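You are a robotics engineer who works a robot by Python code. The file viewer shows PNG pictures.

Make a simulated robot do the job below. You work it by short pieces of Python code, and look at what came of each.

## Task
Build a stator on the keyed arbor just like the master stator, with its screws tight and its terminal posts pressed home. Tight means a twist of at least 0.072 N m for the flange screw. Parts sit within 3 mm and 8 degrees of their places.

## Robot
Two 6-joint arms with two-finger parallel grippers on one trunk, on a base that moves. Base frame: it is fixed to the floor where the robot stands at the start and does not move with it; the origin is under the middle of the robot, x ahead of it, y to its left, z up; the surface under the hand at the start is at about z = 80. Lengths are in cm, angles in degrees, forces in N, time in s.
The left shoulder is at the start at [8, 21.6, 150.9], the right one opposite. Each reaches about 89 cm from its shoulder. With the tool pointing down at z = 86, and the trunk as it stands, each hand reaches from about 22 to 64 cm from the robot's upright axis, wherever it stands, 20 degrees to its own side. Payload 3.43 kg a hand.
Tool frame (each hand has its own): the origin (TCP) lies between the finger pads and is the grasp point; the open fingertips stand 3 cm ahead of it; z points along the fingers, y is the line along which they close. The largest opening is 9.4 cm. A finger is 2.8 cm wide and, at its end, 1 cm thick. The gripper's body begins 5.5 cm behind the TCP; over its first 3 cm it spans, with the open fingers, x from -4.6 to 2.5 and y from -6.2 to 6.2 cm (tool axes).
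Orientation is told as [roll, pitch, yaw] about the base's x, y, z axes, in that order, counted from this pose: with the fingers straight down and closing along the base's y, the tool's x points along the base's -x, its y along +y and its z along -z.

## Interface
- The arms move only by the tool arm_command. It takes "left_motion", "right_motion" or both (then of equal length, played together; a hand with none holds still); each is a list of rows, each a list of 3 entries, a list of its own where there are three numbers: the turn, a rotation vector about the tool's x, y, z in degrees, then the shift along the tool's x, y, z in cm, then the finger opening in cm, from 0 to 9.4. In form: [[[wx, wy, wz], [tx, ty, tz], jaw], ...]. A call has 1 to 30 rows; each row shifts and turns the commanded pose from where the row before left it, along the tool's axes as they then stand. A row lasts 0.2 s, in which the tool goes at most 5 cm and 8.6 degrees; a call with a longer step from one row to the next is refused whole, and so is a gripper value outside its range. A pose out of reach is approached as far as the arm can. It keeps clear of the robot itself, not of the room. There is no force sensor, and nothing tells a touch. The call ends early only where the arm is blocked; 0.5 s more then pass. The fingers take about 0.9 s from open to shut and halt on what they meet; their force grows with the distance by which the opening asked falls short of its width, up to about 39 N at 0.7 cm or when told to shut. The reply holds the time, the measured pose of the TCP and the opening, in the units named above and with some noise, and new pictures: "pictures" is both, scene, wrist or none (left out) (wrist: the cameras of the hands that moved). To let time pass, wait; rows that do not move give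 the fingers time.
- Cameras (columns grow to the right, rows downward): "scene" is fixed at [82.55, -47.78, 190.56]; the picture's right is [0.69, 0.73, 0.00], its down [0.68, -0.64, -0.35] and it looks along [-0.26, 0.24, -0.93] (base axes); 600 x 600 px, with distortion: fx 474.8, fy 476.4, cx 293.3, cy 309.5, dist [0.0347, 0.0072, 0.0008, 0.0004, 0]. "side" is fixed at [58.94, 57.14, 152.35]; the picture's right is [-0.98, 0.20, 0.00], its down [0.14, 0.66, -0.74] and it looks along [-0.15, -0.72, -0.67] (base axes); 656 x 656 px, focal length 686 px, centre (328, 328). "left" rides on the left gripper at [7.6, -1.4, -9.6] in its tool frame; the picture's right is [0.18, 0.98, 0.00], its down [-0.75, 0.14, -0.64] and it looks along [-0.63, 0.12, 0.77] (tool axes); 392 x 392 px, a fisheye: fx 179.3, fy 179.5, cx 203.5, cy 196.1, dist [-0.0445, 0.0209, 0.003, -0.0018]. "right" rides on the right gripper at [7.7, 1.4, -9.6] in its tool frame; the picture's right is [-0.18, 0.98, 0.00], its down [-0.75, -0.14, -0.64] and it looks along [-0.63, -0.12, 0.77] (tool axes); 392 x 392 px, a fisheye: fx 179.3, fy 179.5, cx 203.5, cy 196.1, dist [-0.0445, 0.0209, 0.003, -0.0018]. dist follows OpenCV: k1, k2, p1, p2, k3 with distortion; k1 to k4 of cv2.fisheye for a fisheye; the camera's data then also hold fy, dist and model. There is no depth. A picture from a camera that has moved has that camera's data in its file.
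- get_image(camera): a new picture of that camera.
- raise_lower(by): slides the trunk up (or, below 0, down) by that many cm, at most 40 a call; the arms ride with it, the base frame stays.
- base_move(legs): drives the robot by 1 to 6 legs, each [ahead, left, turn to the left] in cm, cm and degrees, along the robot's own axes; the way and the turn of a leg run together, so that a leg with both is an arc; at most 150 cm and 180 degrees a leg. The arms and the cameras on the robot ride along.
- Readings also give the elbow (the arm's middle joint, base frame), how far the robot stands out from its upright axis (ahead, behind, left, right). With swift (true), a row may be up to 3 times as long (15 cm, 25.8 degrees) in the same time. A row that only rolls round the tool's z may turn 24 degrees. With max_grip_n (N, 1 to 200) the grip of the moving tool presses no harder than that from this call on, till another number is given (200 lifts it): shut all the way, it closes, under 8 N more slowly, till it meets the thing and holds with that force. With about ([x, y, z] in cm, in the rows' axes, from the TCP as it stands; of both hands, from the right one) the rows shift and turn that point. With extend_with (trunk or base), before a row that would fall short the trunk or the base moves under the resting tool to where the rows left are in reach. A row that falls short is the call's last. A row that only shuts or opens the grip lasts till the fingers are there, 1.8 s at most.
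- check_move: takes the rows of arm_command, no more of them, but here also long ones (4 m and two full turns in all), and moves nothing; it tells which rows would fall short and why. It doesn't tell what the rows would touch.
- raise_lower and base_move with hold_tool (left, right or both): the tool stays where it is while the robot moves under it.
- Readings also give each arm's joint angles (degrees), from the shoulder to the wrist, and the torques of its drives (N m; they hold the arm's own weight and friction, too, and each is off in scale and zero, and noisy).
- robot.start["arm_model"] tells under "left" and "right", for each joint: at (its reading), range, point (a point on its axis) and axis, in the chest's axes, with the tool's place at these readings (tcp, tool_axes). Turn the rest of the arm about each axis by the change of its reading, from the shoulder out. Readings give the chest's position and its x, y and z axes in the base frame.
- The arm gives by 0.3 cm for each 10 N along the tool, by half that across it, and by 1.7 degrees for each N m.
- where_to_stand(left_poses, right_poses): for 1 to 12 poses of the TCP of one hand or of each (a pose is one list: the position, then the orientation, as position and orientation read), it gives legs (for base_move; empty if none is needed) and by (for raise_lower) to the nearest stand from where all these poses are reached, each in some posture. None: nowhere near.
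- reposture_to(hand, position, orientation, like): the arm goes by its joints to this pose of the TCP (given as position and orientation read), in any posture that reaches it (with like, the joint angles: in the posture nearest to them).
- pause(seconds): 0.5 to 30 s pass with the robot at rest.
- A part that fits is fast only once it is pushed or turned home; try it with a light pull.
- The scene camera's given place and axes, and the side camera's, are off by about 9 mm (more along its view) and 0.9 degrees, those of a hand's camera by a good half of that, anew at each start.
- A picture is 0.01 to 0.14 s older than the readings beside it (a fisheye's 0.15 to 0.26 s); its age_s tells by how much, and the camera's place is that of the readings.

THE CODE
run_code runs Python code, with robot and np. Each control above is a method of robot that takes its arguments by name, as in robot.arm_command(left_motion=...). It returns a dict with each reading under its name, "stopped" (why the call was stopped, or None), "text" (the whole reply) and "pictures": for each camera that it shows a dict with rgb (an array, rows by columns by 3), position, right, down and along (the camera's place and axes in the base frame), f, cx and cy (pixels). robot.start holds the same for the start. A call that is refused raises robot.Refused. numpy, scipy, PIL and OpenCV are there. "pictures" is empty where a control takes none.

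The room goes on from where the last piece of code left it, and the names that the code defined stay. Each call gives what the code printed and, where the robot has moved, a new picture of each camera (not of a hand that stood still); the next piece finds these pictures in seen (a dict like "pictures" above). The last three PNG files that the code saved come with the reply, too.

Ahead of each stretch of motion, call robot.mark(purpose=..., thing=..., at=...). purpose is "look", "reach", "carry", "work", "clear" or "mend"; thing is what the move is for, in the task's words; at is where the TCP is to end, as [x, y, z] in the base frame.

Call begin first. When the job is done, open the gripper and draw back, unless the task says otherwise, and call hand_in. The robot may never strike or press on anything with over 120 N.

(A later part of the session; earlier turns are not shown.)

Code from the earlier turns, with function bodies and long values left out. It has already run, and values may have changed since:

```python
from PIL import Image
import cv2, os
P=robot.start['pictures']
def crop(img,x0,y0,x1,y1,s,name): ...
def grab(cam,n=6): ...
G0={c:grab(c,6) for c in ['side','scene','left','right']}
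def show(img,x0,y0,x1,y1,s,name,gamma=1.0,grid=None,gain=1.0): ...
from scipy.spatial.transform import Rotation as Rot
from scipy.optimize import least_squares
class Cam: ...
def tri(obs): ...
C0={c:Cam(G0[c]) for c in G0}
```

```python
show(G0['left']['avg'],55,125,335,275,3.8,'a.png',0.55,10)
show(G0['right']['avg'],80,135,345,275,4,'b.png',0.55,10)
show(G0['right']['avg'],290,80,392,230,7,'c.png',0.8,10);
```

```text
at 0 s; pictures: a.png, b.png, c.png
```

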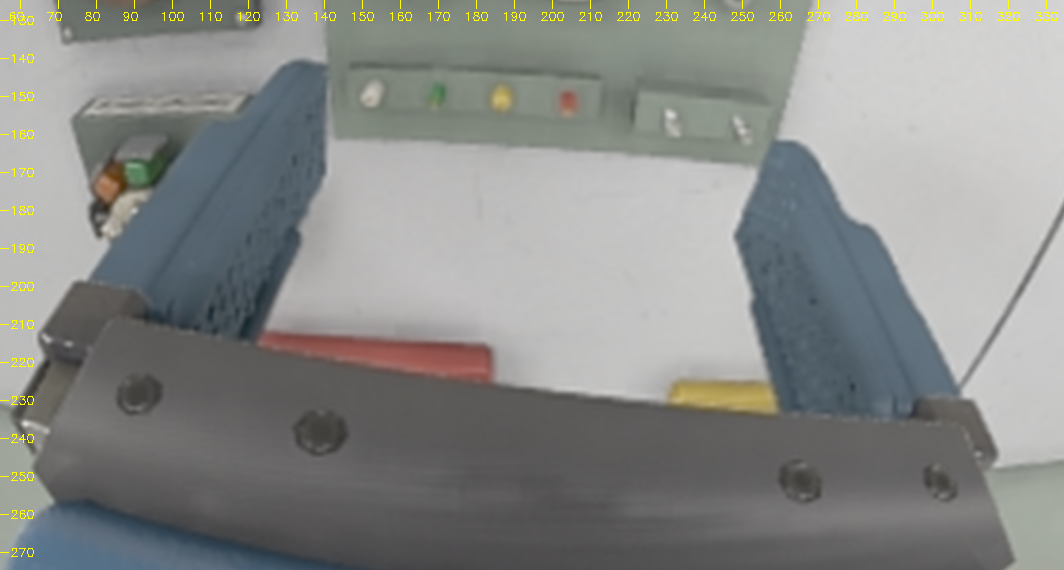

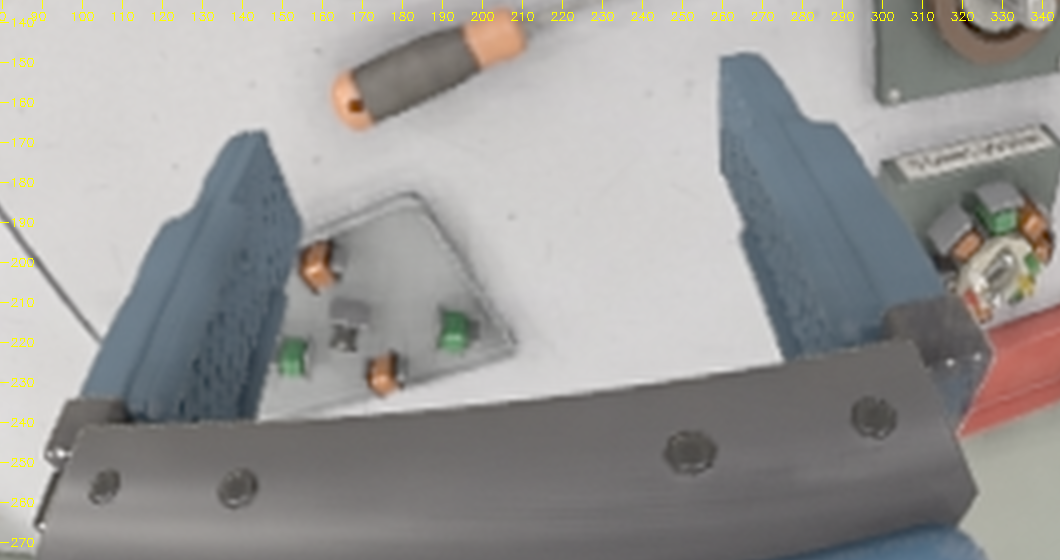

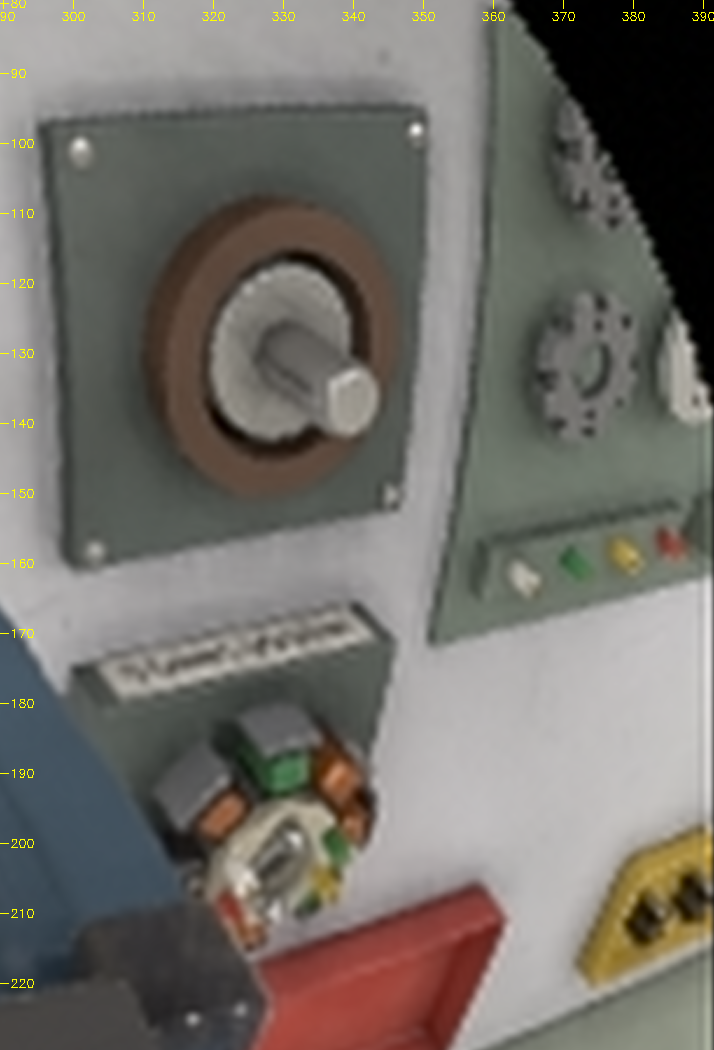

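```python
def cp(x0,y0,s): return lambda X,Y: np.array([x0+(X+0.5)/s-0.5,y0+(Y+0.5)/s-0.5])
def lin(img): return (np.asarray(img,float)/255)**2.2
def blob(img,uv,r=2.5,sign=-1,it=4):
    g=img.mean(2) if img.ndim==3 else img
    uv=np.array(uv,float)
    for i in range(it):
        x0,y0=int(round(uv[0])),int(round(uv[1])); R=int(r+2)
        yy,xx=np.mgrid[y0-R:y0+R+1,x0-R:x0+R+1]; p=g[y0-R:y0+R+1,x0-R:x0+R+1]
        d=np.hypot(xx-uv[0],yy-uv[1]); ring=(d>r-0.3)&(d<r+0.9)
        bg=np.median(p[ring]); w=np.clip(sign*(p-bg),0,None)*np.clip(r+0.3-d,0,1)
        w=np.clip(w-0.1*w.max(),0,None)
        uv=np.array([(w*xx).sum(),(w*yy).sum()])/w.sum()
    return uv
s1=cp(265,395,7); l1=cp(135,40,7); c1=cp(295,165,7); s2=cp(225,505,4.4); l2=cp(55,55,7); c2=cp(255,245,6.5); r2=cp(290,80,7); s3=cp(205,300,7); s4=cp(180,390,3.6); s5=cp(80,310,7)
H={'An':dict(side=s1(762,189),left=l1(194,109),scene=c1(188,421)),
'Af':dict(side=s1(571,236),left=l1(188,243),scene=c1(268,479)),
'Bn':dict(side=s1(321,292),left=l1(178,413),scene=c1(371,555)),
'Bf':dict(side=s1(126,352),left=l1(185,541),scene=c1(457,609)),
'Tn':dict(side=s1(930,553),left=l1(536,121),scene=c1(329,270)),
'Tf':dict(side=s1(730,607),left=l1(522,253),scene=c1(409,324)),
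'T1':dict(side=s1(835,462),left=l1(440,147),scene=c1(311,323)),
'T2':dict(side=s1(733,490),left=l1(433,214),scene=c1(353,351)),
'T3':dict(side=s1(934,674),left=l1(625,164),scene=c1(388,242)),
'T4':dict(side=s1(827,703),left=l1(617,231),scene=c1(427,270)),
'Pn':dict(side=s1(468,690),left=l1(515,425),scene=c1(517,391)),
'Pf':dict(side=s1(251,721),left=l1(484,552),scene=c1(592,456)),
'Cn':dict(side=s2(887,127),left=l1(873,176),scene=c1(469,116)),
'Cf':dict(side=s2(748,158),left=l1(844,302)),
'Fn':dict(side=s2(569,218),left=l1(812,464),scene=c1(646,248)),
'Ff':dict(side=s2(431,269),left=l1(799,587),scene=c1(733,298))}
OBS=[] # (view,point,uv,sigma)
for k,v in H.items():
    for c,uv in v.items():
        r={'side':2.8,'left':2.2,'scene':1.6}[c]
        if k[1] in '1234': r*=0.8
        u=blob(G0[c]['avg'],uv,r)
        if np.linalg.norm(u-uv)>0.5: print(k,c,u-uv)
        OBS.append((c+'0',k,u,0.2))
M={'m1':dict(side=s1(791,41),scene=c1(47,505),left=l1(36,45)),
'm2':dict(side=s2(1050,306),scene=c1(484,32),left=l1(1026,137)),
'm3':dict(side=s2(37,621),scene=c1(1043,399)),
'm4':dict(side=s4(41,202),scene=c1(616,916),left=l1(57,851),right=r2(429,643)),
'a1':dict(scene=c2(82,329),left=l2(69,176),right=r2(80,151)),
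'a2':dict(scene=c2(308,82),left=l2(421,96),right=r2(416,132),side=s3(934,553)),
'a3':dict(scene=c2(581,285),left=l2(445,523),right=r2(391,495),side=s3(279,702)),
'a4':dict(scene=c2(358,544),left=l2(124,552),right=r2(95,550),side=s3(143,256)),
'atop':dict(scene=c2(337,252),left=l2(155,382),right=r2(351,399),side=s3(514,229)),
'k1':dict(scene=c2(709,351),side=s5(868,648),right=r2(395,641)),
'k2':dict(scene=c2(476,632),side=s5(756,174),left=l2(132,708)),
'k3':dict(scene=c2(995,560),side=s5(176,810)),
'k4':dict(scene=c2(757,857),side=s5(127,303)),
}
sc=cp(150,325,4); sd=cp(70,150,5); rr=cp(140,80,4.2)
M['sdtip']=dict(scene=sc(409,42),right=rr(495,183))
M['sdhole']=dict(scene=sc(209,301),right=rr(121,342),side=sd(826,339))
for k,v in M.items():
    for c,uv in v.items(): OBS.append((c+'0',k,uv,0.5))
def Rtool(o):
    return Rot.from_euler('xyz',o,degrees=True).as_matrix()@np.diag([-1.,1,-1])
VIEW={'side0':('side',None,None),'scene0':('scene',None,None)}
HC={}
for h in ['left','right']:
    p=np.array(robot.start[h+'_position']); R=Rtool(robot.start[h+'_orientation'])
    print(h,R.T@(C0[h].pos-p),(R.T@C0[h].R).T)
```

```text
left [ 7.52 -1.45 -9.63] [[ 0.184  0.983  0.001]
 [-0.752  0.141 -0.644]
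 [-0.633  0.118  0.765]]
right [ 7.64   1.537 -9.517] [[-0.184  0.983  0.002]
 [-0.755 -0.14  -0.64 ]
 [-0.629 -0.12   0.768]]
at 0 s; pictures: none, as the robot has not moved
```

```python
BASE={c+'0':C0[c] for c in C0}
CAMN=['side','scene','left','right']
def vname(v):
    for c in CAMN:
        if v.startswith(c): return c
def runBA(OBS,planes=[],extra=None,x0=None,verbose=True):
    pts=sorted(set(o[1] for o in OBS)); 
    pts=[p for p in pts if len([o for o in OBS if o[1]==p])>=2]
    OB=[o for o in OBS if o[1] in pts]
    X0=np.array([tri([(BASE[o[0]],o[2]) for o in OB if o[1]==p])[0] for p in pts])
    idx={p:i for i,p in enumerate(pts)}
    views=sorted(set(o[0] for o in OB))
    byv={v:(np.array([idx[o[1]] for o in OB if o[0]==v]),np.array([o[2] for o in OB if o[0]==v]),np.array([o[3] for o in OB if o[0]==v])) for v in views}
    sig=np.array([[.5,.5,.9,.55,.55,.55]]*2+[[.3,.3,.4,.3,.3,.3]]*2)
    def f(x):
        cp_=x[:24].reshape(4,6); X=x[24:].reshape(-1,3); r=[]
        for v in views:
            q=cp_[CAMN.index(vname(v))]; c=BASE[v].moved(q[:3],q[3:]); i,uv,s=byv[v]
            r.append(((c.proj(X[i])-uv)/s[:,None]).ravel())
        r.append((cp_/sig).ravel())
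        for pl,s in planes:
            z=np.array([X[idx[p],2] for p in pl]); r.append((z-z.mean())/s)
        if extra: r.append(extra(cp_,{p:X[i] for p,i in idx.items()}))
        return np.concatenate(r)
    res=least_squares(f,np.concatenate([np.zeros(24),X0.ravel()]),loss='soft_l1',f_scale=2)
    cp_=res.x[:24].reshape(4,6); X=res.x[24:].reshape(-1,3)
    cov=np.linalg.inv(res.jac.T@res.jac); sd_=np.sqrt(np.diag(cov))
    if verbose:
        print('cost',res.cost,len(res.fun)); print(cp_); print(sd_[:24].reshape(4,6))
        for v in views:
            q=cp_[CAMN.index(vname(v))]; c=BASE[v].moved(q[:3],q[3:]); i,uv,s=byv[v]; e=c.proj(X[i])-uv
            print(v,'rms',np.sqrt((e**2).mean()).round(2),[(pts[j],ee.round(1).tolist()) for j,ee,ss in zip(i,e,s) if np.abs(ee).max()>2.5*ss])
    return dict(zip(CAMN,cp_)),{p:X[i] for p,i in idx.items()},{p:sd_[24+3*i:27+3*i] for p,i in idx.items()}
planes=[(['An','Af','Bn','Bf','Cn','Cf'],0.03),(['Tn','Tf','T1','T2','T3','T4'],0.03),(['Pn','Pf'],.03),(['Fn','Ff'],.03),(['m1','m2','m3','m4'],.05),(['a1','a2','a3','a4'],.05),(['k1','k2','k3','k4'],.05)]
CP,PT,SD=runBA(OBS,planes)
for p in PT: print(p,PT[p],SD[p])
for k in 'ABCTPF':
    d=PT[k+'f']-PT[k+'n']; print(k,(PT[k+'f']+PT[k+'n'])/2,np.linalg.norm(d),np.degrees(np.arctan2(d[1],d[0])))
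```

```text
cost 19.038698192795202 238
[[-0.116  0.33   0.878  0.184 -0.049 -0.034]
 [-0.052  0.3    1.716 -0.13  -0.025  1.091]
 [ 0.299  0.232  0.056 -0.094  0.39  -0.018]
 [-0.325  0.01  -0.513 -0.058  0.091 -0.139]]
[[0.337 0.357 0.605 0.175 0.183 0.196]
 [0.398 0.413 0.708 0.194 0.199 0.208]
 [0.274 0.237 0.276 0.241 0.211 0.178]
 [0.309 0.237 0.305 0.259 0.245 0.205]]
left0 rms 0.14 []
right0 rms 0.15 []
scene0 rms 0.16 []
side0 rms 0.1 []
Af [45.245  1.503 82.516] [0.248 0.264 0.366]
An [41.559  1.129 82.515] [0.25  0.265 0.367]
Bf [53.681  2.5   82.517] [0.256 0.267 0.365]
Bn [50.019  1.879 82.523] [0.25  0.265 0.366]
Cf [43.488 18.263 82.515] [0.256 0.325 0.366]
Cn [39.788 18.13  82.513] [0.259 0.325 0.367]
Ff [51.907 19.403 82.132] [0.26  0.333 0.367]
Fn [48.26  18.764 82.124] [0.257 0.329 0.368]
Pf [52.822 10.589 82.437] [0.256 0.293 0.365]
Pn [49.111 10.7   82.428] [0.252 0.293 0.366]
T1 [41.814  7.373 82.416] [0.251 0.281 0.369]
T2 [43.722  7.576 82.41 ] [0.249 0.281 0.369]
T3 [41.327 11.947 82.402] [0.253 0.298 0.369]
T4 [43.223 12.134 82.395] [0.252 0.298 0.369]
Tf [44.372  9.941 82.402] [0.25  0.29  0.368]
Tn [40.681  9.559 82.397] [0.253 0.289 0.369]
a1 [ 45.574 -21.764  81.345] [0.263 0.269 0.377]
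a2 [44.182 -8.421 81.348] [0.254 0.257 0.375]
a3 [57.522 -7.084 81.349] [0.271 0.258 0.376]
a4 [ 58.918 -20.398  81.35 ] [0.283 0.266 0.377]
atop [ 51.561 -14.382  86.198] [0.257 0.254 0.352]
k1 [62.939 -6.312 82.912] [0.287 0.263 0.368]
k2 [ 64.356 -20.116  82.905] [0.3   0.276 0.369]
k3 [75.653 -4.895 82.912] [0.341 0.278 0.368]
k4 [ 77.076 -18.879  82.896] [0.356 0.285 0.369]
m1 [39.533 -4.082 80.456] [0.261 0.269 0.384]
m2 [36.721 22.621 80.467] [0.277 0.353 0.383]
m3 [62.42  25.294 80.466] [0.295 0.369 0.383]
m4 [65.211 -1.374 80.461] [0.297 0.274 0.382]
sdhole [ 54.294 -49.704  83.064] [0.306 0.389 0.415]
sdtip [ 50.193 -31.157  80.411] [0.28  0.301 0.479]
A [43.402  1.316 82.516] 3.7054462113910875 5.795190095310317
B [51.85  2.19 82.52] 3.7145624267484827 9.620831958190044
C [41.638 18.197 82.514] 3.7020684541408233 2.0541196576484886
T [42.526  9.75  82.399] 3.7111663580256646 5.897791693073107
P [50.966 10.645 82.432] 3.7119776651771934 -1.715850590640898
F [50.083 19.084 82.128] 3.702772652233843 9.939153384238773
at 0 s; pictures: none, as the robot has not moved
```

```python
def cal(d,cam=None):
    cam=cam or d['cam']; q=CP[cam]; return Cam(d).moved(q[:3],q[3:])
def ortho(img,cam,cen,half,z,ppc=80,yaw=0,gamma=1.0,grid=True,gain=1.0):
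    # picture: up = +x', left = +y' (frame turned by yaw)
    n=int(2*half*ppc); t=(np.arange(n)+0.5)/ppc-half
    a,b=np.meshgrid(-t,-t,indexing='ij'); c,s=np.cos(np.radians(yaw)),np.sin(np.radians(yaw))
    X=np.stack([cen[0]+c*a-s*b,cen[1]+s*a+c*b,np.full_like(a,z)],-1)
    uv=cam.proj(X).astype(np.float32)
    o=cv2.remap(np.asarray(img,np.float32),uv[...,0],uv[...,1],cv2.INTER_LANCZOS4)
    o=np.ascontiguousarray((np.clip(o*gain/255,0,1)**gamma*255).astype(np.uint8))
    if grid:
        for k in np.arange(-np.floor(half),half,1.0):
            for m in np.arange(-np.floor(half),half,1.0):
                cv2.drawMarker(o,(int((half-m)*ppc),int((half-k)*ppc)),(0,255,255) if (k or m) else (255,0,0),cv2.MARKER_CROSS,7,1)
    return o
def tile(L,name,nc=None):
    nc=nc or len(L); h=max(l.shape[0] for l in L); w=max(l.shape[1] for l in L)
    nr=(len(L)+nc-1)//nc; o=np.zeros((nr*h,nc*w,3),np.uint8)
    for i,l in enumerate(L): o[i//nc*h:i//nc*h+l.shape[0],i%nc*w:i%nc*w+l.shape[1]]=l
    Image.fromarray(o).save(name)
K0={c:cal(G0[c]) for c in G0}
def cen(k): return (PT[k+'f']+PT[k+'n'])/2
def yawof(k):
    d=PT[k+'f']-PT[k+'n']; return np.degrees(np.arctan2(d[1],d[0]))
tile([ortho(G0['side']['avg'],K0['side'],cen(k),3.6,cen(k)[2],70,yawof(k)) for k in 'CTPF'],'a.png',2)
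tile([ortho(G0['left']['avg'],K0['left'],cen(k),3.6,cen(k)[2],70,yawof(k),0.7) for k in 'CTPF'],'b.png',2)
# master
s6=cp(100,325,11); c6=cp(340,303,16)
for n,a,b in [('red top',s6(376,172),c6(455,585)),('white top',s6(533,148),c6(358,502)),('green top',s6(580,393),c6(543,262)),('yel top',s6(420,437),c6(658,350)),('scr far',s6(335,372),c6(595,527)),('scr near',s6(642,310),c6(385,372))]:
    print(n,*tri([(K0['side'],a),(K0['scene'],b)]))
```

```text
red top [ 71.095 -14.67   88.08 ] [-0.104  0.034 -0.154 -0.099]
white top [ 69.244 -14.75   88.045] [-0.36   0.121 -0.528 -0.35 ]
green top [ 68.72  -10.299  88.043] [-0.196  0.065 -0.301 -0.199]
yel top [ 70.633 -10.078  87.897] [-0.367  0.118 -0.57  -0.364]
scr far [ 71.767 -12.315  87.048] [-0.125  0.04  -0.19  -0.12 ]
scr near [ 68.121 -12.716  86.992] [-0.223  0.075 -0.334 -0.223]
at 0 s; pictures: a.png, b.png
```

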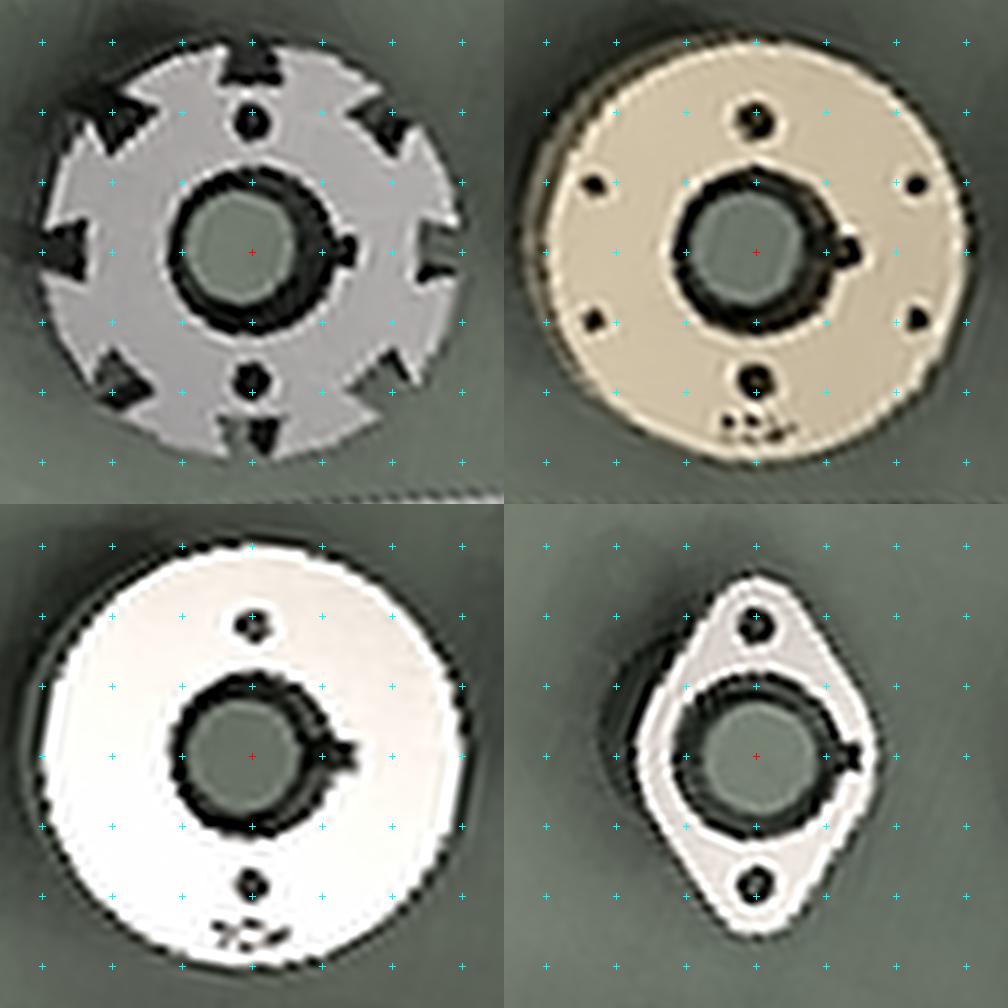

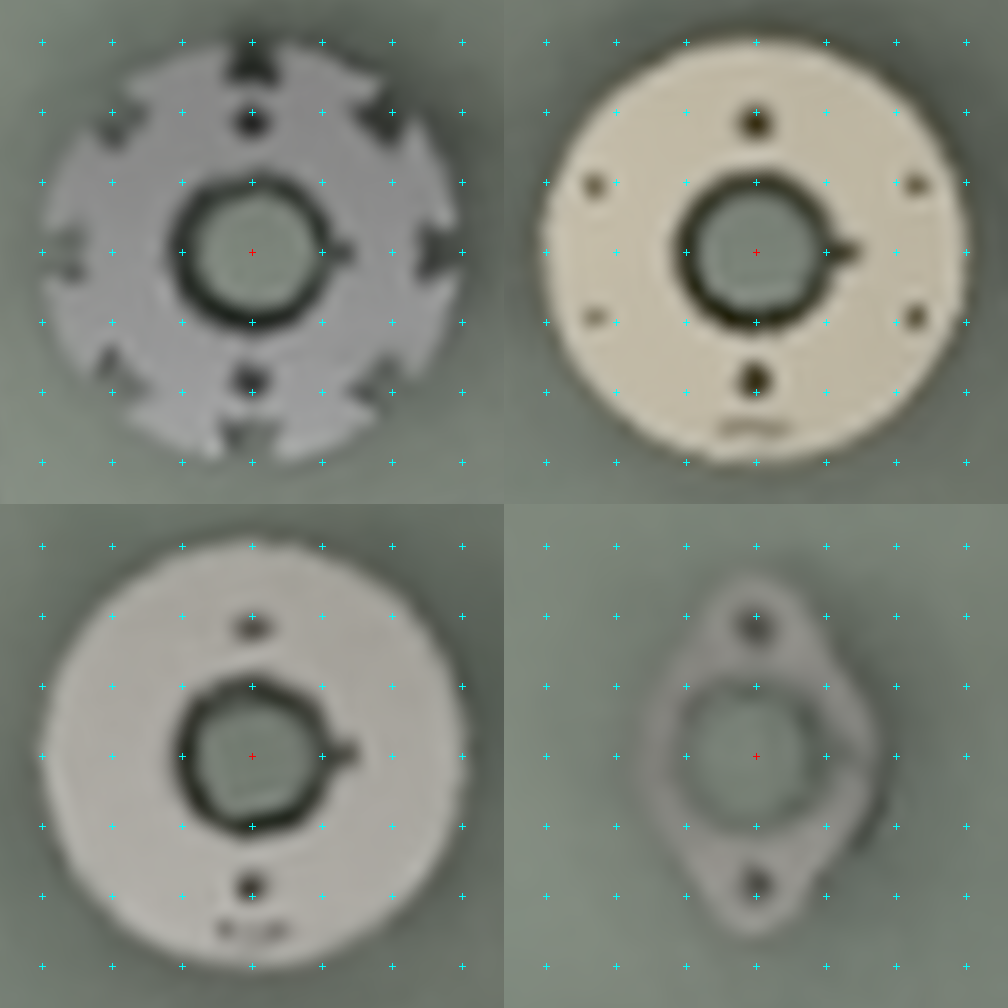

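```python
from scipy.ndimage import map_coordinates, gaussian_filter1d
def circ(c,r,z,n=72,a0=0,a1=360):
    a=np.radians(np.linspace(a0,a1,n,endpoint=(a1-a0)<360)); return np.stack([c[0]+r*np.cos(a),c[1]+r*np.sin(a),np.full(n,z)],-1)
def overlay(img,cam,curves,center,half,s,gamma=1.0,name=None,gain=1.0,grid=10,dots=False):
    uv=cam.proj(center) if len(center)==3 else center; x0,y0=int(round(uv[0]-half)),int(round(uv[1]-half))
    o=show(img,x0,y0,x0+2*half,y0+2*half,s,None,gamma,grid,gain)
    cols=[(0,255,255),(255,0,255),(255,255,0),(0,255,0),(255,60,60),(80,140,255)]
    for i,cv in enumerate(curves):
        col=cols[i%6]
        if isinstance(cv,tuple): cv,col=cv
        p=(cam.proj(np.atleast_2d(cv))-[x0,y0]+0.5)*s-0.5
        if dots or len(p)==1:
            for q in p: cv2.circle(o,(int(round(q[0]*16)),int(round(q[1]*16))),20,col,-1,cv2.LINE_AA,4)
        else: cv2.polylines(o,[np.round(p*16).astype(np.int32)],False,col,1,cv2.LINE_AA,4)
    if name: Image.fromarray(o).save(name)
    return o
def edges(img,uv,nrm,rng=2.0,sign=0,w=None,minstr=4):
    # strongest edge along each normal; returns offset, strength
    t=np.arange(-rng-1,rng+1.01,0.25); p=uv[:,None,:]+t[None,:,None]*nrm[:,None,:]
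    img=np.asarray(img,float)
    if img.ndim==3 and w is None:
        v=np.stack([map_coordinates(img[...,k],[p[...,1],p[...,0]],order=3,mode='nearest') for k in range(3)],-1)
        g=gaussian_filter1d(v,2,axis=1,order=1)*4
        m=np.linalg.norm(g,axis=-1)/1.73
        if sign: m=m*(np.sign(g.sum(-1))==sign)
    else:
        gi=img if img.ndim==2 else img@np.array(w,float)
        v=map_coordinates(gi,[p[...,1],p[...,0]],order=3,mode='nearest'); g=gaussian_filter1d(v,2,axis=1,order=1)*4
        m=np.abs(g) if not sign else np.clip(g*sign,0,None)
    m[:,:4]=0; m[:,-4:]=0
    i=m.argmax(1); k=np.arange(len(uv)); i=np.clip(i,1,len(t)-2)
    a,b,c=m[k,i-1],m[k,i],m[k,i+1]; d=np.clip(0.5*(a-c)/(a-2*b+c-1e-9),-.5,.5)
    ok=(b>minstr)&(i>4)&(i<len(t)-5)
    return t[i]+d*0.25,b*ok
def fitcurves(model,x0,views,its=(2.5,1.5,1.0),prior=None,minstr=4,verbose=False):
    # model(x, viewname)-> list of (pts3d, sign, w); normal = right-hand side of the tangent in the picture
    x=np.array(x0,float)
    for rng in its:
        T=[]
        for vn,(img,cam) in views.items():
            for j,(pts,sign,w) in enumerate(model(x,vn)):
                uv=cam.proj(pts); tg=np.gradient(uv,axis=0); tg/=np.linalg.norm(tg,axis=1,keepdims=True)+1e-12; n=np.stack([-tg[:,1],tg[:,0]],-1)
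                off,st=edges(img,uv,n,rng,sign,w,minstr); T.append((vn,j,uv+off[:,None]*n,n,st>0))
        def f(x):
            Mo={vn:model(x,vn) for vn in views}
            r=[(((views[vn][1].proj(Mo[vn][j][0])-e)*n).sum(1))[ok] for vn,j,e,n,ok in T]
            if prior: r.append(np.atleast_1d(prior(x)))
            return np.concatenate(r)
        res=least_squares(f,x,loss='cauchy',f_scale=0.3); x=res.x
    if verbose: print('n',len(res.fun),'med',np.median(np.abs(res.fun)).round(3))
    return x
A=PT['atop'][:2].copy()
cur=[circ(A,2.5,82.3),circ(A,4.3,82.6),circ(A,3.15,82.6),circ(A,1.1,82.3),circ(A,1.0,86.2)]
tile([overlay(G0[c]['avg'],K0[c],cur,[*A,83.5],h,500//(2*h)+1,0.7,dots=True) for c,h in [('side',40),('scene',24),('left',27),('right',27)]],'a.png',2)
```

```text
at 0 s; pictures: a.png
```

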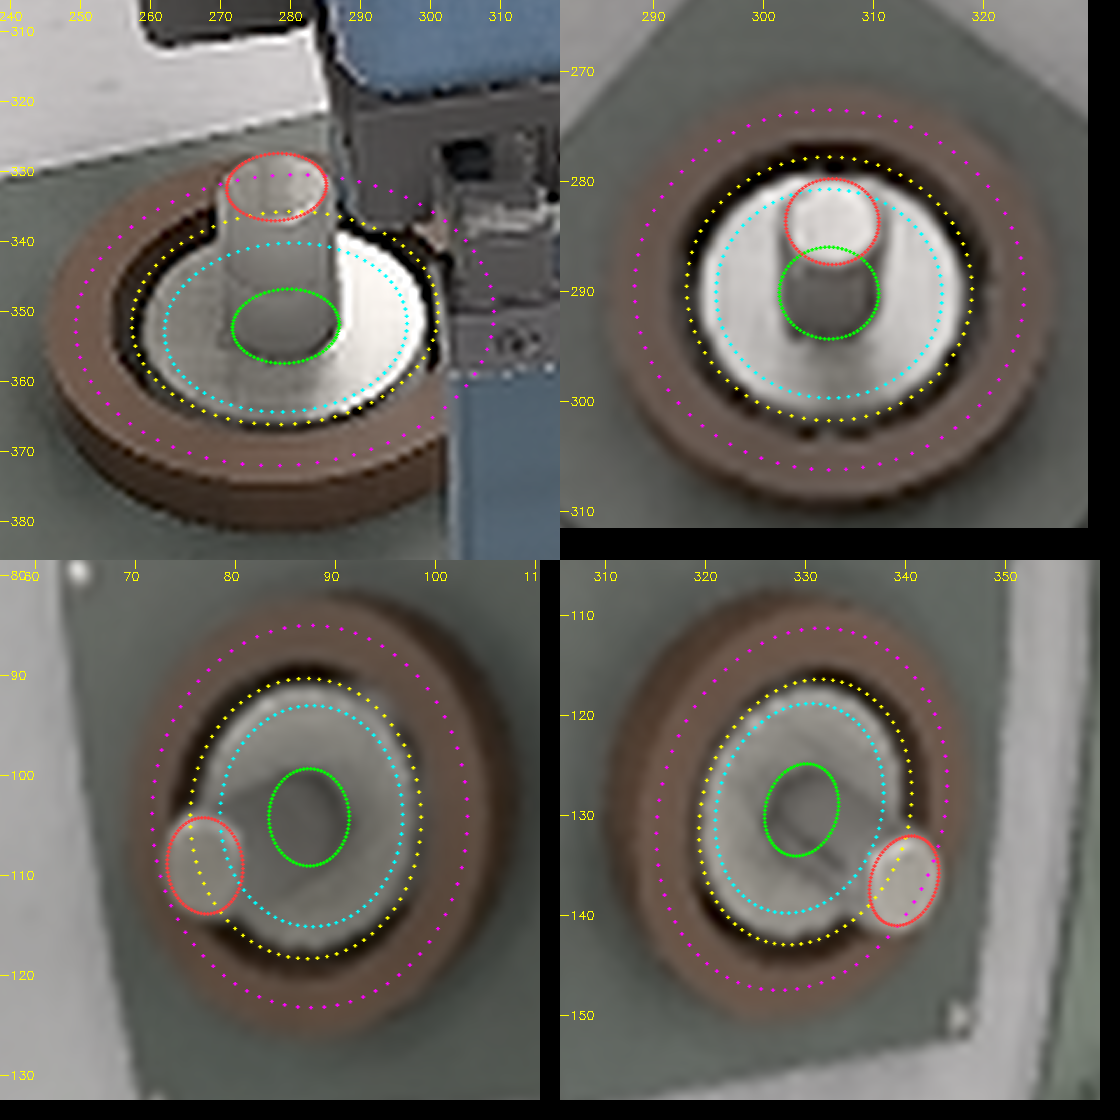

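```python
V0={c:(G0[c]['avg'],K0[c]) for c in G0}
def m_arb(x,vn):
    c=x[:2]; cam=V0[vn][1]; az=np.degrees(np.arctan2(cam.pos[1]-c[1],cam.pos[0]-c[0]))
    if vn=='side': return [(circ(c,x[2],x[3],30,az-130,az+20),0,None),(circ(c,x[4],x[5],30,az-170,az-60),0,None),(circ(c,x[6],x[5],30,az-130,az+20),0,None)]
    return [(circ(c,x[2],x[3],50,az-140,az+140),0,None),(circ(c,x[4],x[5],30,az+70,az+150),0,None),(circ(c,x[6],x[5],50),0,None)]
x=fitcurves(m_arb,[*A,2.9,82.3,3.5,82.6,4.9],V0,(1.5,1.0,1.0),verbose=True); print(x)
A=x[:2].copy()
cur=[circ(A,x[2],x[3]),circ(A,x[6],x[5]),circ(A,x[4],x[5]),circ(A,1.14,x[3]),circ(A,1.0,86.15),circ(A,1.14,85.7)]
tile([overlay(G0[c]['avg'],K0[c],cur,[*A,83.5],h,500//(2*h)+1,0.7,dots=True) for c,h in [('side',40),('scene',24),('left',27),('right',27)]],'a.png',2)
show(G0['side']['avg'],258,320,302,366,22,'b.png',1,5)
tile([show(G0['right']['avg'],318,118,348,148,18,None,1,5,1.5),show(G0['scene']['avg'],293,275,319,303,19,None,1,5)],'c.png')
```

```text
n 440 med 0.123
[ 51.59  -14.402   2.913  82.434   3.553  82.748   4.899]
at 0 s; pictures: a.png, b.png, c.png
```

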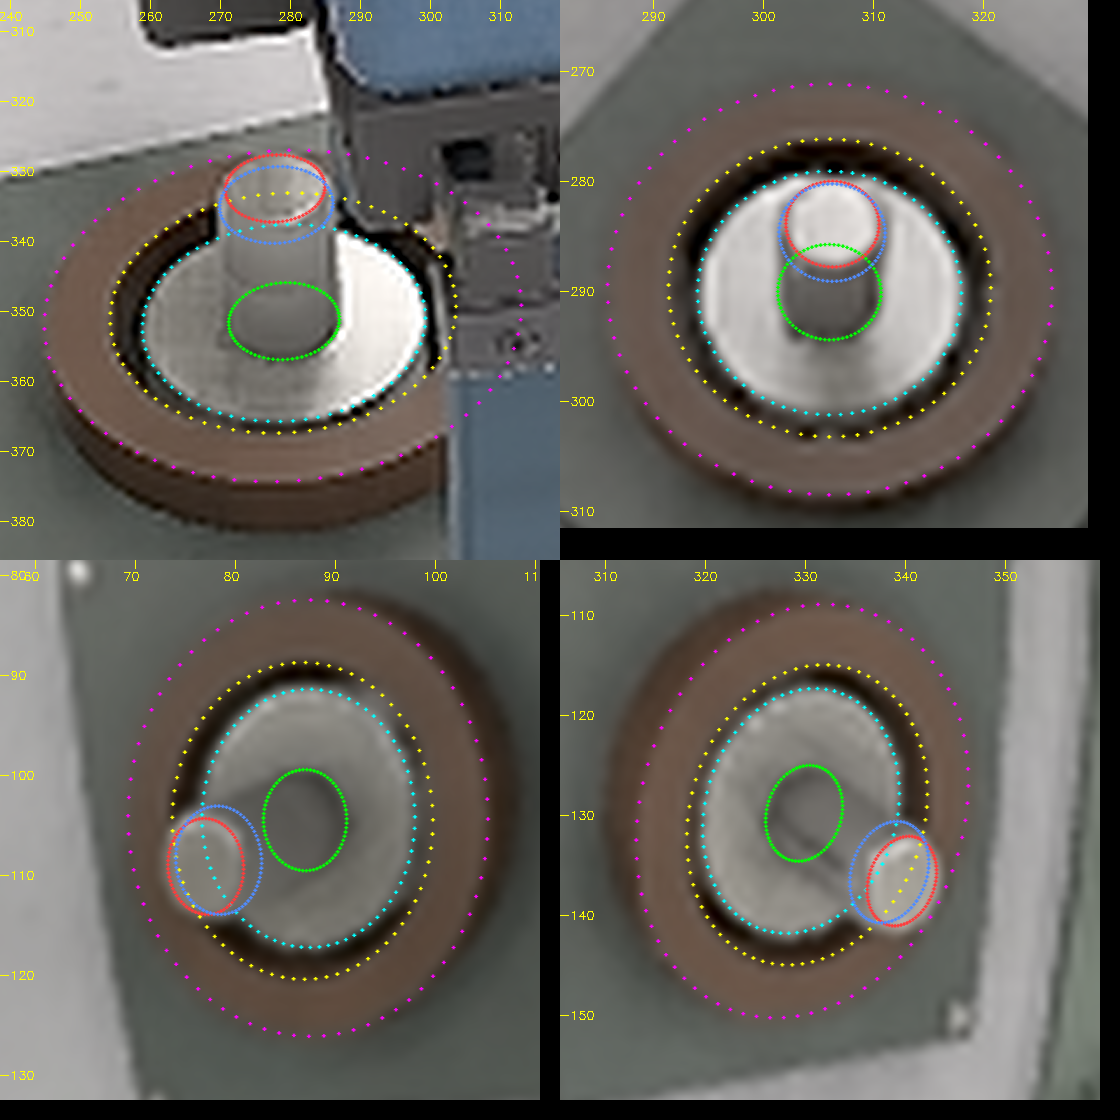

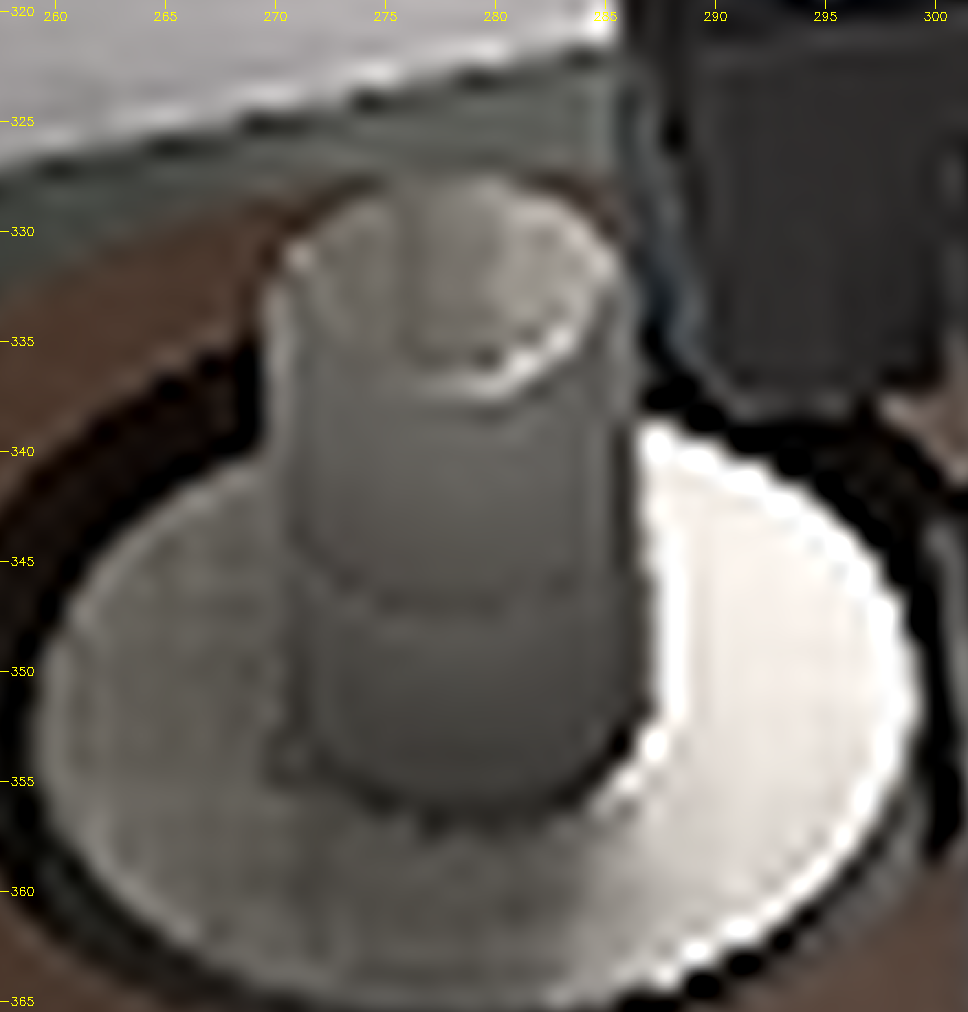

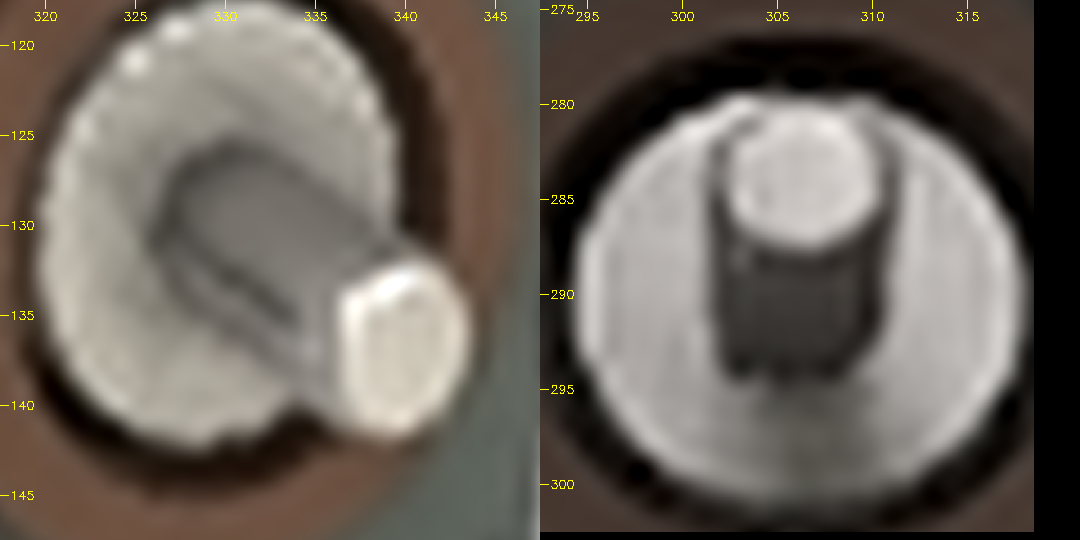

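```python
for a,b in [('a1','a4'),('a2','a3'),('m1','m4'),('m2','m3'),('k1','k3'),('k2','k4')]:
    d=PT[b]-PT[a]; print(a,b,np.degrees(np.arctan2(d[1],d[0])),np.linalg.norm(d))
for a,b in [('a1','a2'),('a4','a3'),('m1','m2'),('m4','m3'),('k2','k1'),('k4','k3')]:
    d=PT[b]-PT[a]; print(a,b,np.degrees(np.arctan2(d[1],d[0]))-90,np.linalg.norm(d))
def Rz(a): 
    c,s=np.cos(np.radians(a)),np.sin(np.radians(a)); return np.array([[c,-s,0],[s,c,0],[0,0,1.]])
def box(lo,hi):
    x0,y0,z0=lo;x1,y1,z1=hi
    return np.array([[x0,y0,z0],[x1,y0,z0],[x1,y1,z0],[x0,y1,z0],[x0,y0,z0],[x0,y0,z1],[x1,y0,z1],[x1,y0,z0],[x1,y0,z1],[x1,y1,z1],[x1,y1,z0],[x1,y1,z1],[x0,y1,z1],[x0,y1,z0],[x0,y1,z1],[x0,y0,z1]],float)
def place(p,c,yaw): return np.asarray(p,float)@Rz(yaw).T+np.array([c[0],c[1],c[2] if len(c)>2 else 0])
key=place(box([-.17,-1.42,82.43],[.17,-1.12,85.5]),A,5.9)
tile([overlay(G0[c]['avg'],K0[c],[key],[*A,84.2],h,520//(2*h),1,gain=g,grid=5) for c,h,g in [('scene',13,1.2),('right',13,1.5)]],'a.png',2)
Mc=np.array([69.97,-12.54])
tile([ortho(G0['side']['avg'],K0['side'],Mc,6.5,z,40,5.9,0.7) for z in (85.6,85.9)]+[ortho(G0['scene']['avg'],K0['scene'],Mc,6.5,z,40,5.9,0.7) for z in (85.6,85.9)],'b.png',2)
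```

```text
a1 a4 5.8452116232857065 13.413842881842573
a2 a3 5.720605173312627 13.4070858783709
m1 m4 6.019812916231787 25.820954987039766
m2 m3 5.938074641783417 25.837022685139804
k1 k3 6.3612628971791 12.79332060854307
k2 k4 5.551333393484953 12.779869065537365
a1 a2 5.959039437646638 13.41593078581702
a4 a3 5.9883405216529155 13.386788283288594
m1 m2 6.010280544527802 26.85067849957786
m4 m3 5.975989196502056 26.81382505800165
k2 k1 5.861702324548574 13.875976137214572
k4 k3 5.808080730752479 14.056759942547341
at 0 s; pictures: a.png, b.png
```

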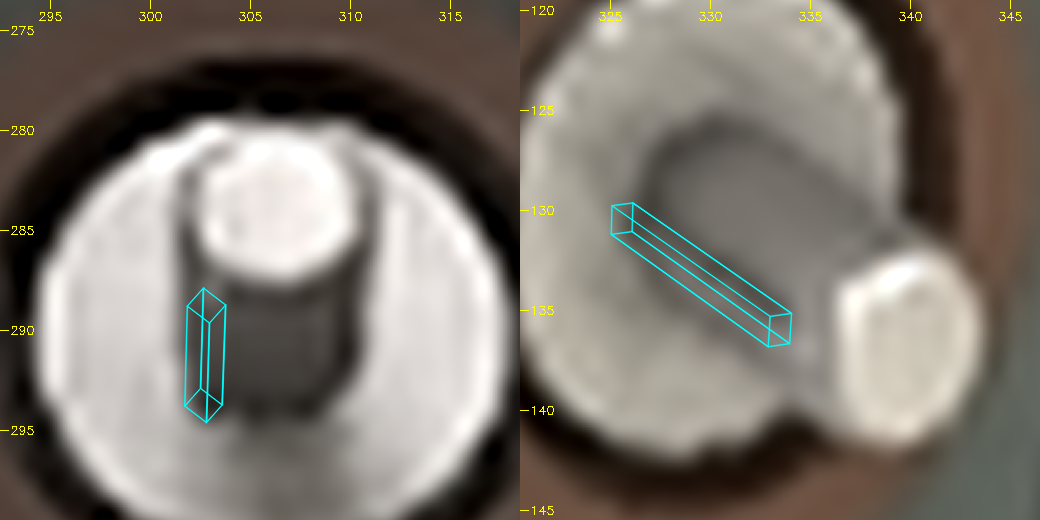

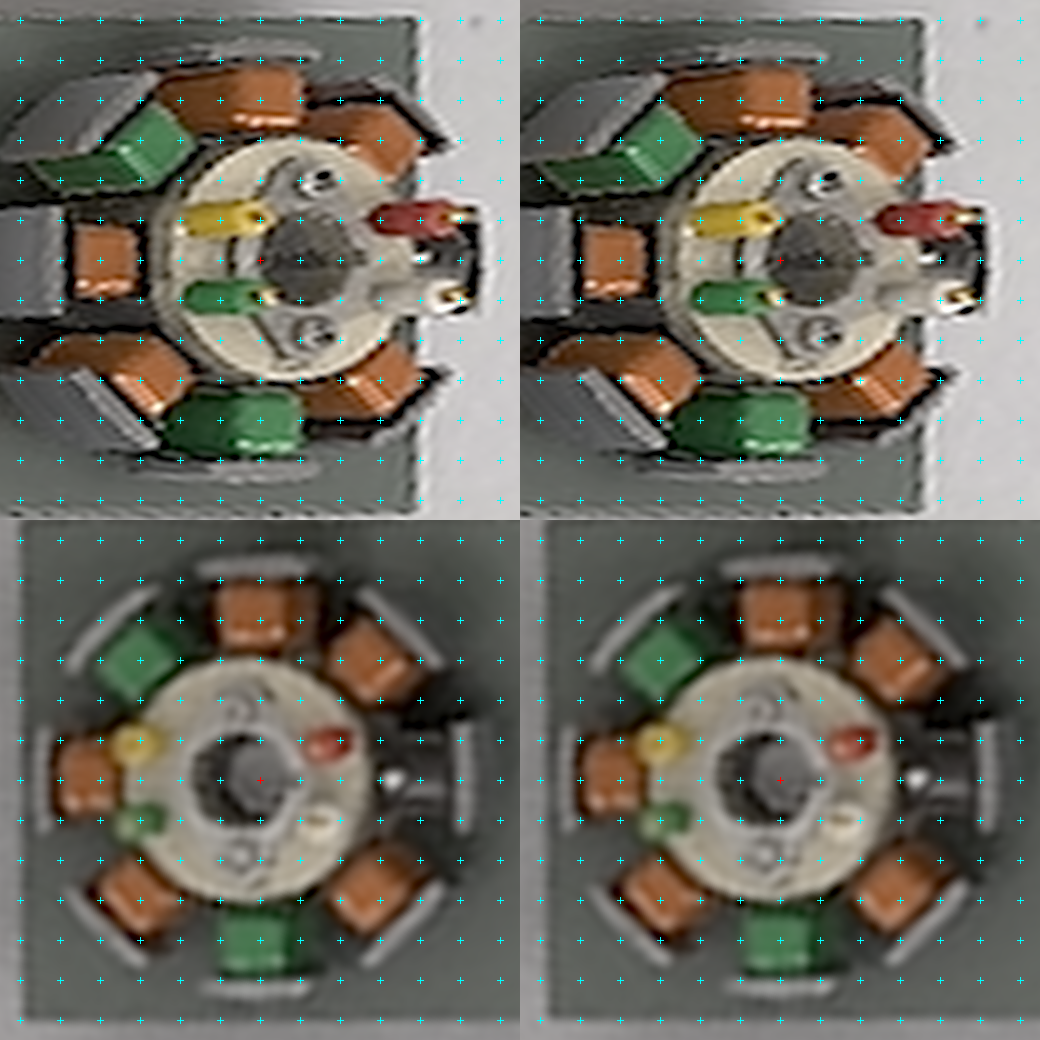

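```python
TP0={h:(np.array(robot.start[h+'_position']),Rtool(robot.start[h+'_orientation'])) for h in ['left','right']}
def fingers(p,R,w):
    return [box([-1.4,s*w/2,0],[1.4,s*(w/2+1),3])@R.T+p for s in (1,-1)]
L=[]
for h in ['left','right']:
    p,R=TP0[h]
    for s in (-1,1):
        L.append(overlay(G0[h]['avg'],K0[h],fingers(p,R,9.4),p+R@np.array([0,s*5.2,2]),32,8,0.55))
tile(L,'a.png',2)
p,R=TP0['left']; L=[overlay(G0['side']['avg'],K0['side'],fingers(p,R,9.4),p+R@np.array([0,0,0]),52,5,0.6),overlay(G0['scene']['avg'],K0['scene'],fingers(p,R,9.4),p+R@np.array([0,0,0]),37,7,0.6)]
p,R=TP0['right']; L+=[overlay(G0['side']['avg'],K0['side'],fingers(p,R,9.4),p+R@np.array([0,0,0]),37,7,0.6),overlay(G0['scene']['avg'],K0['scene'],fingers(p,R,9.4),p+R@np.array([0,0,0]),37,7,0.6)]
tile(L,'b.png',2)
```

```text
at 0 s; pictures: a.png, b.png
```

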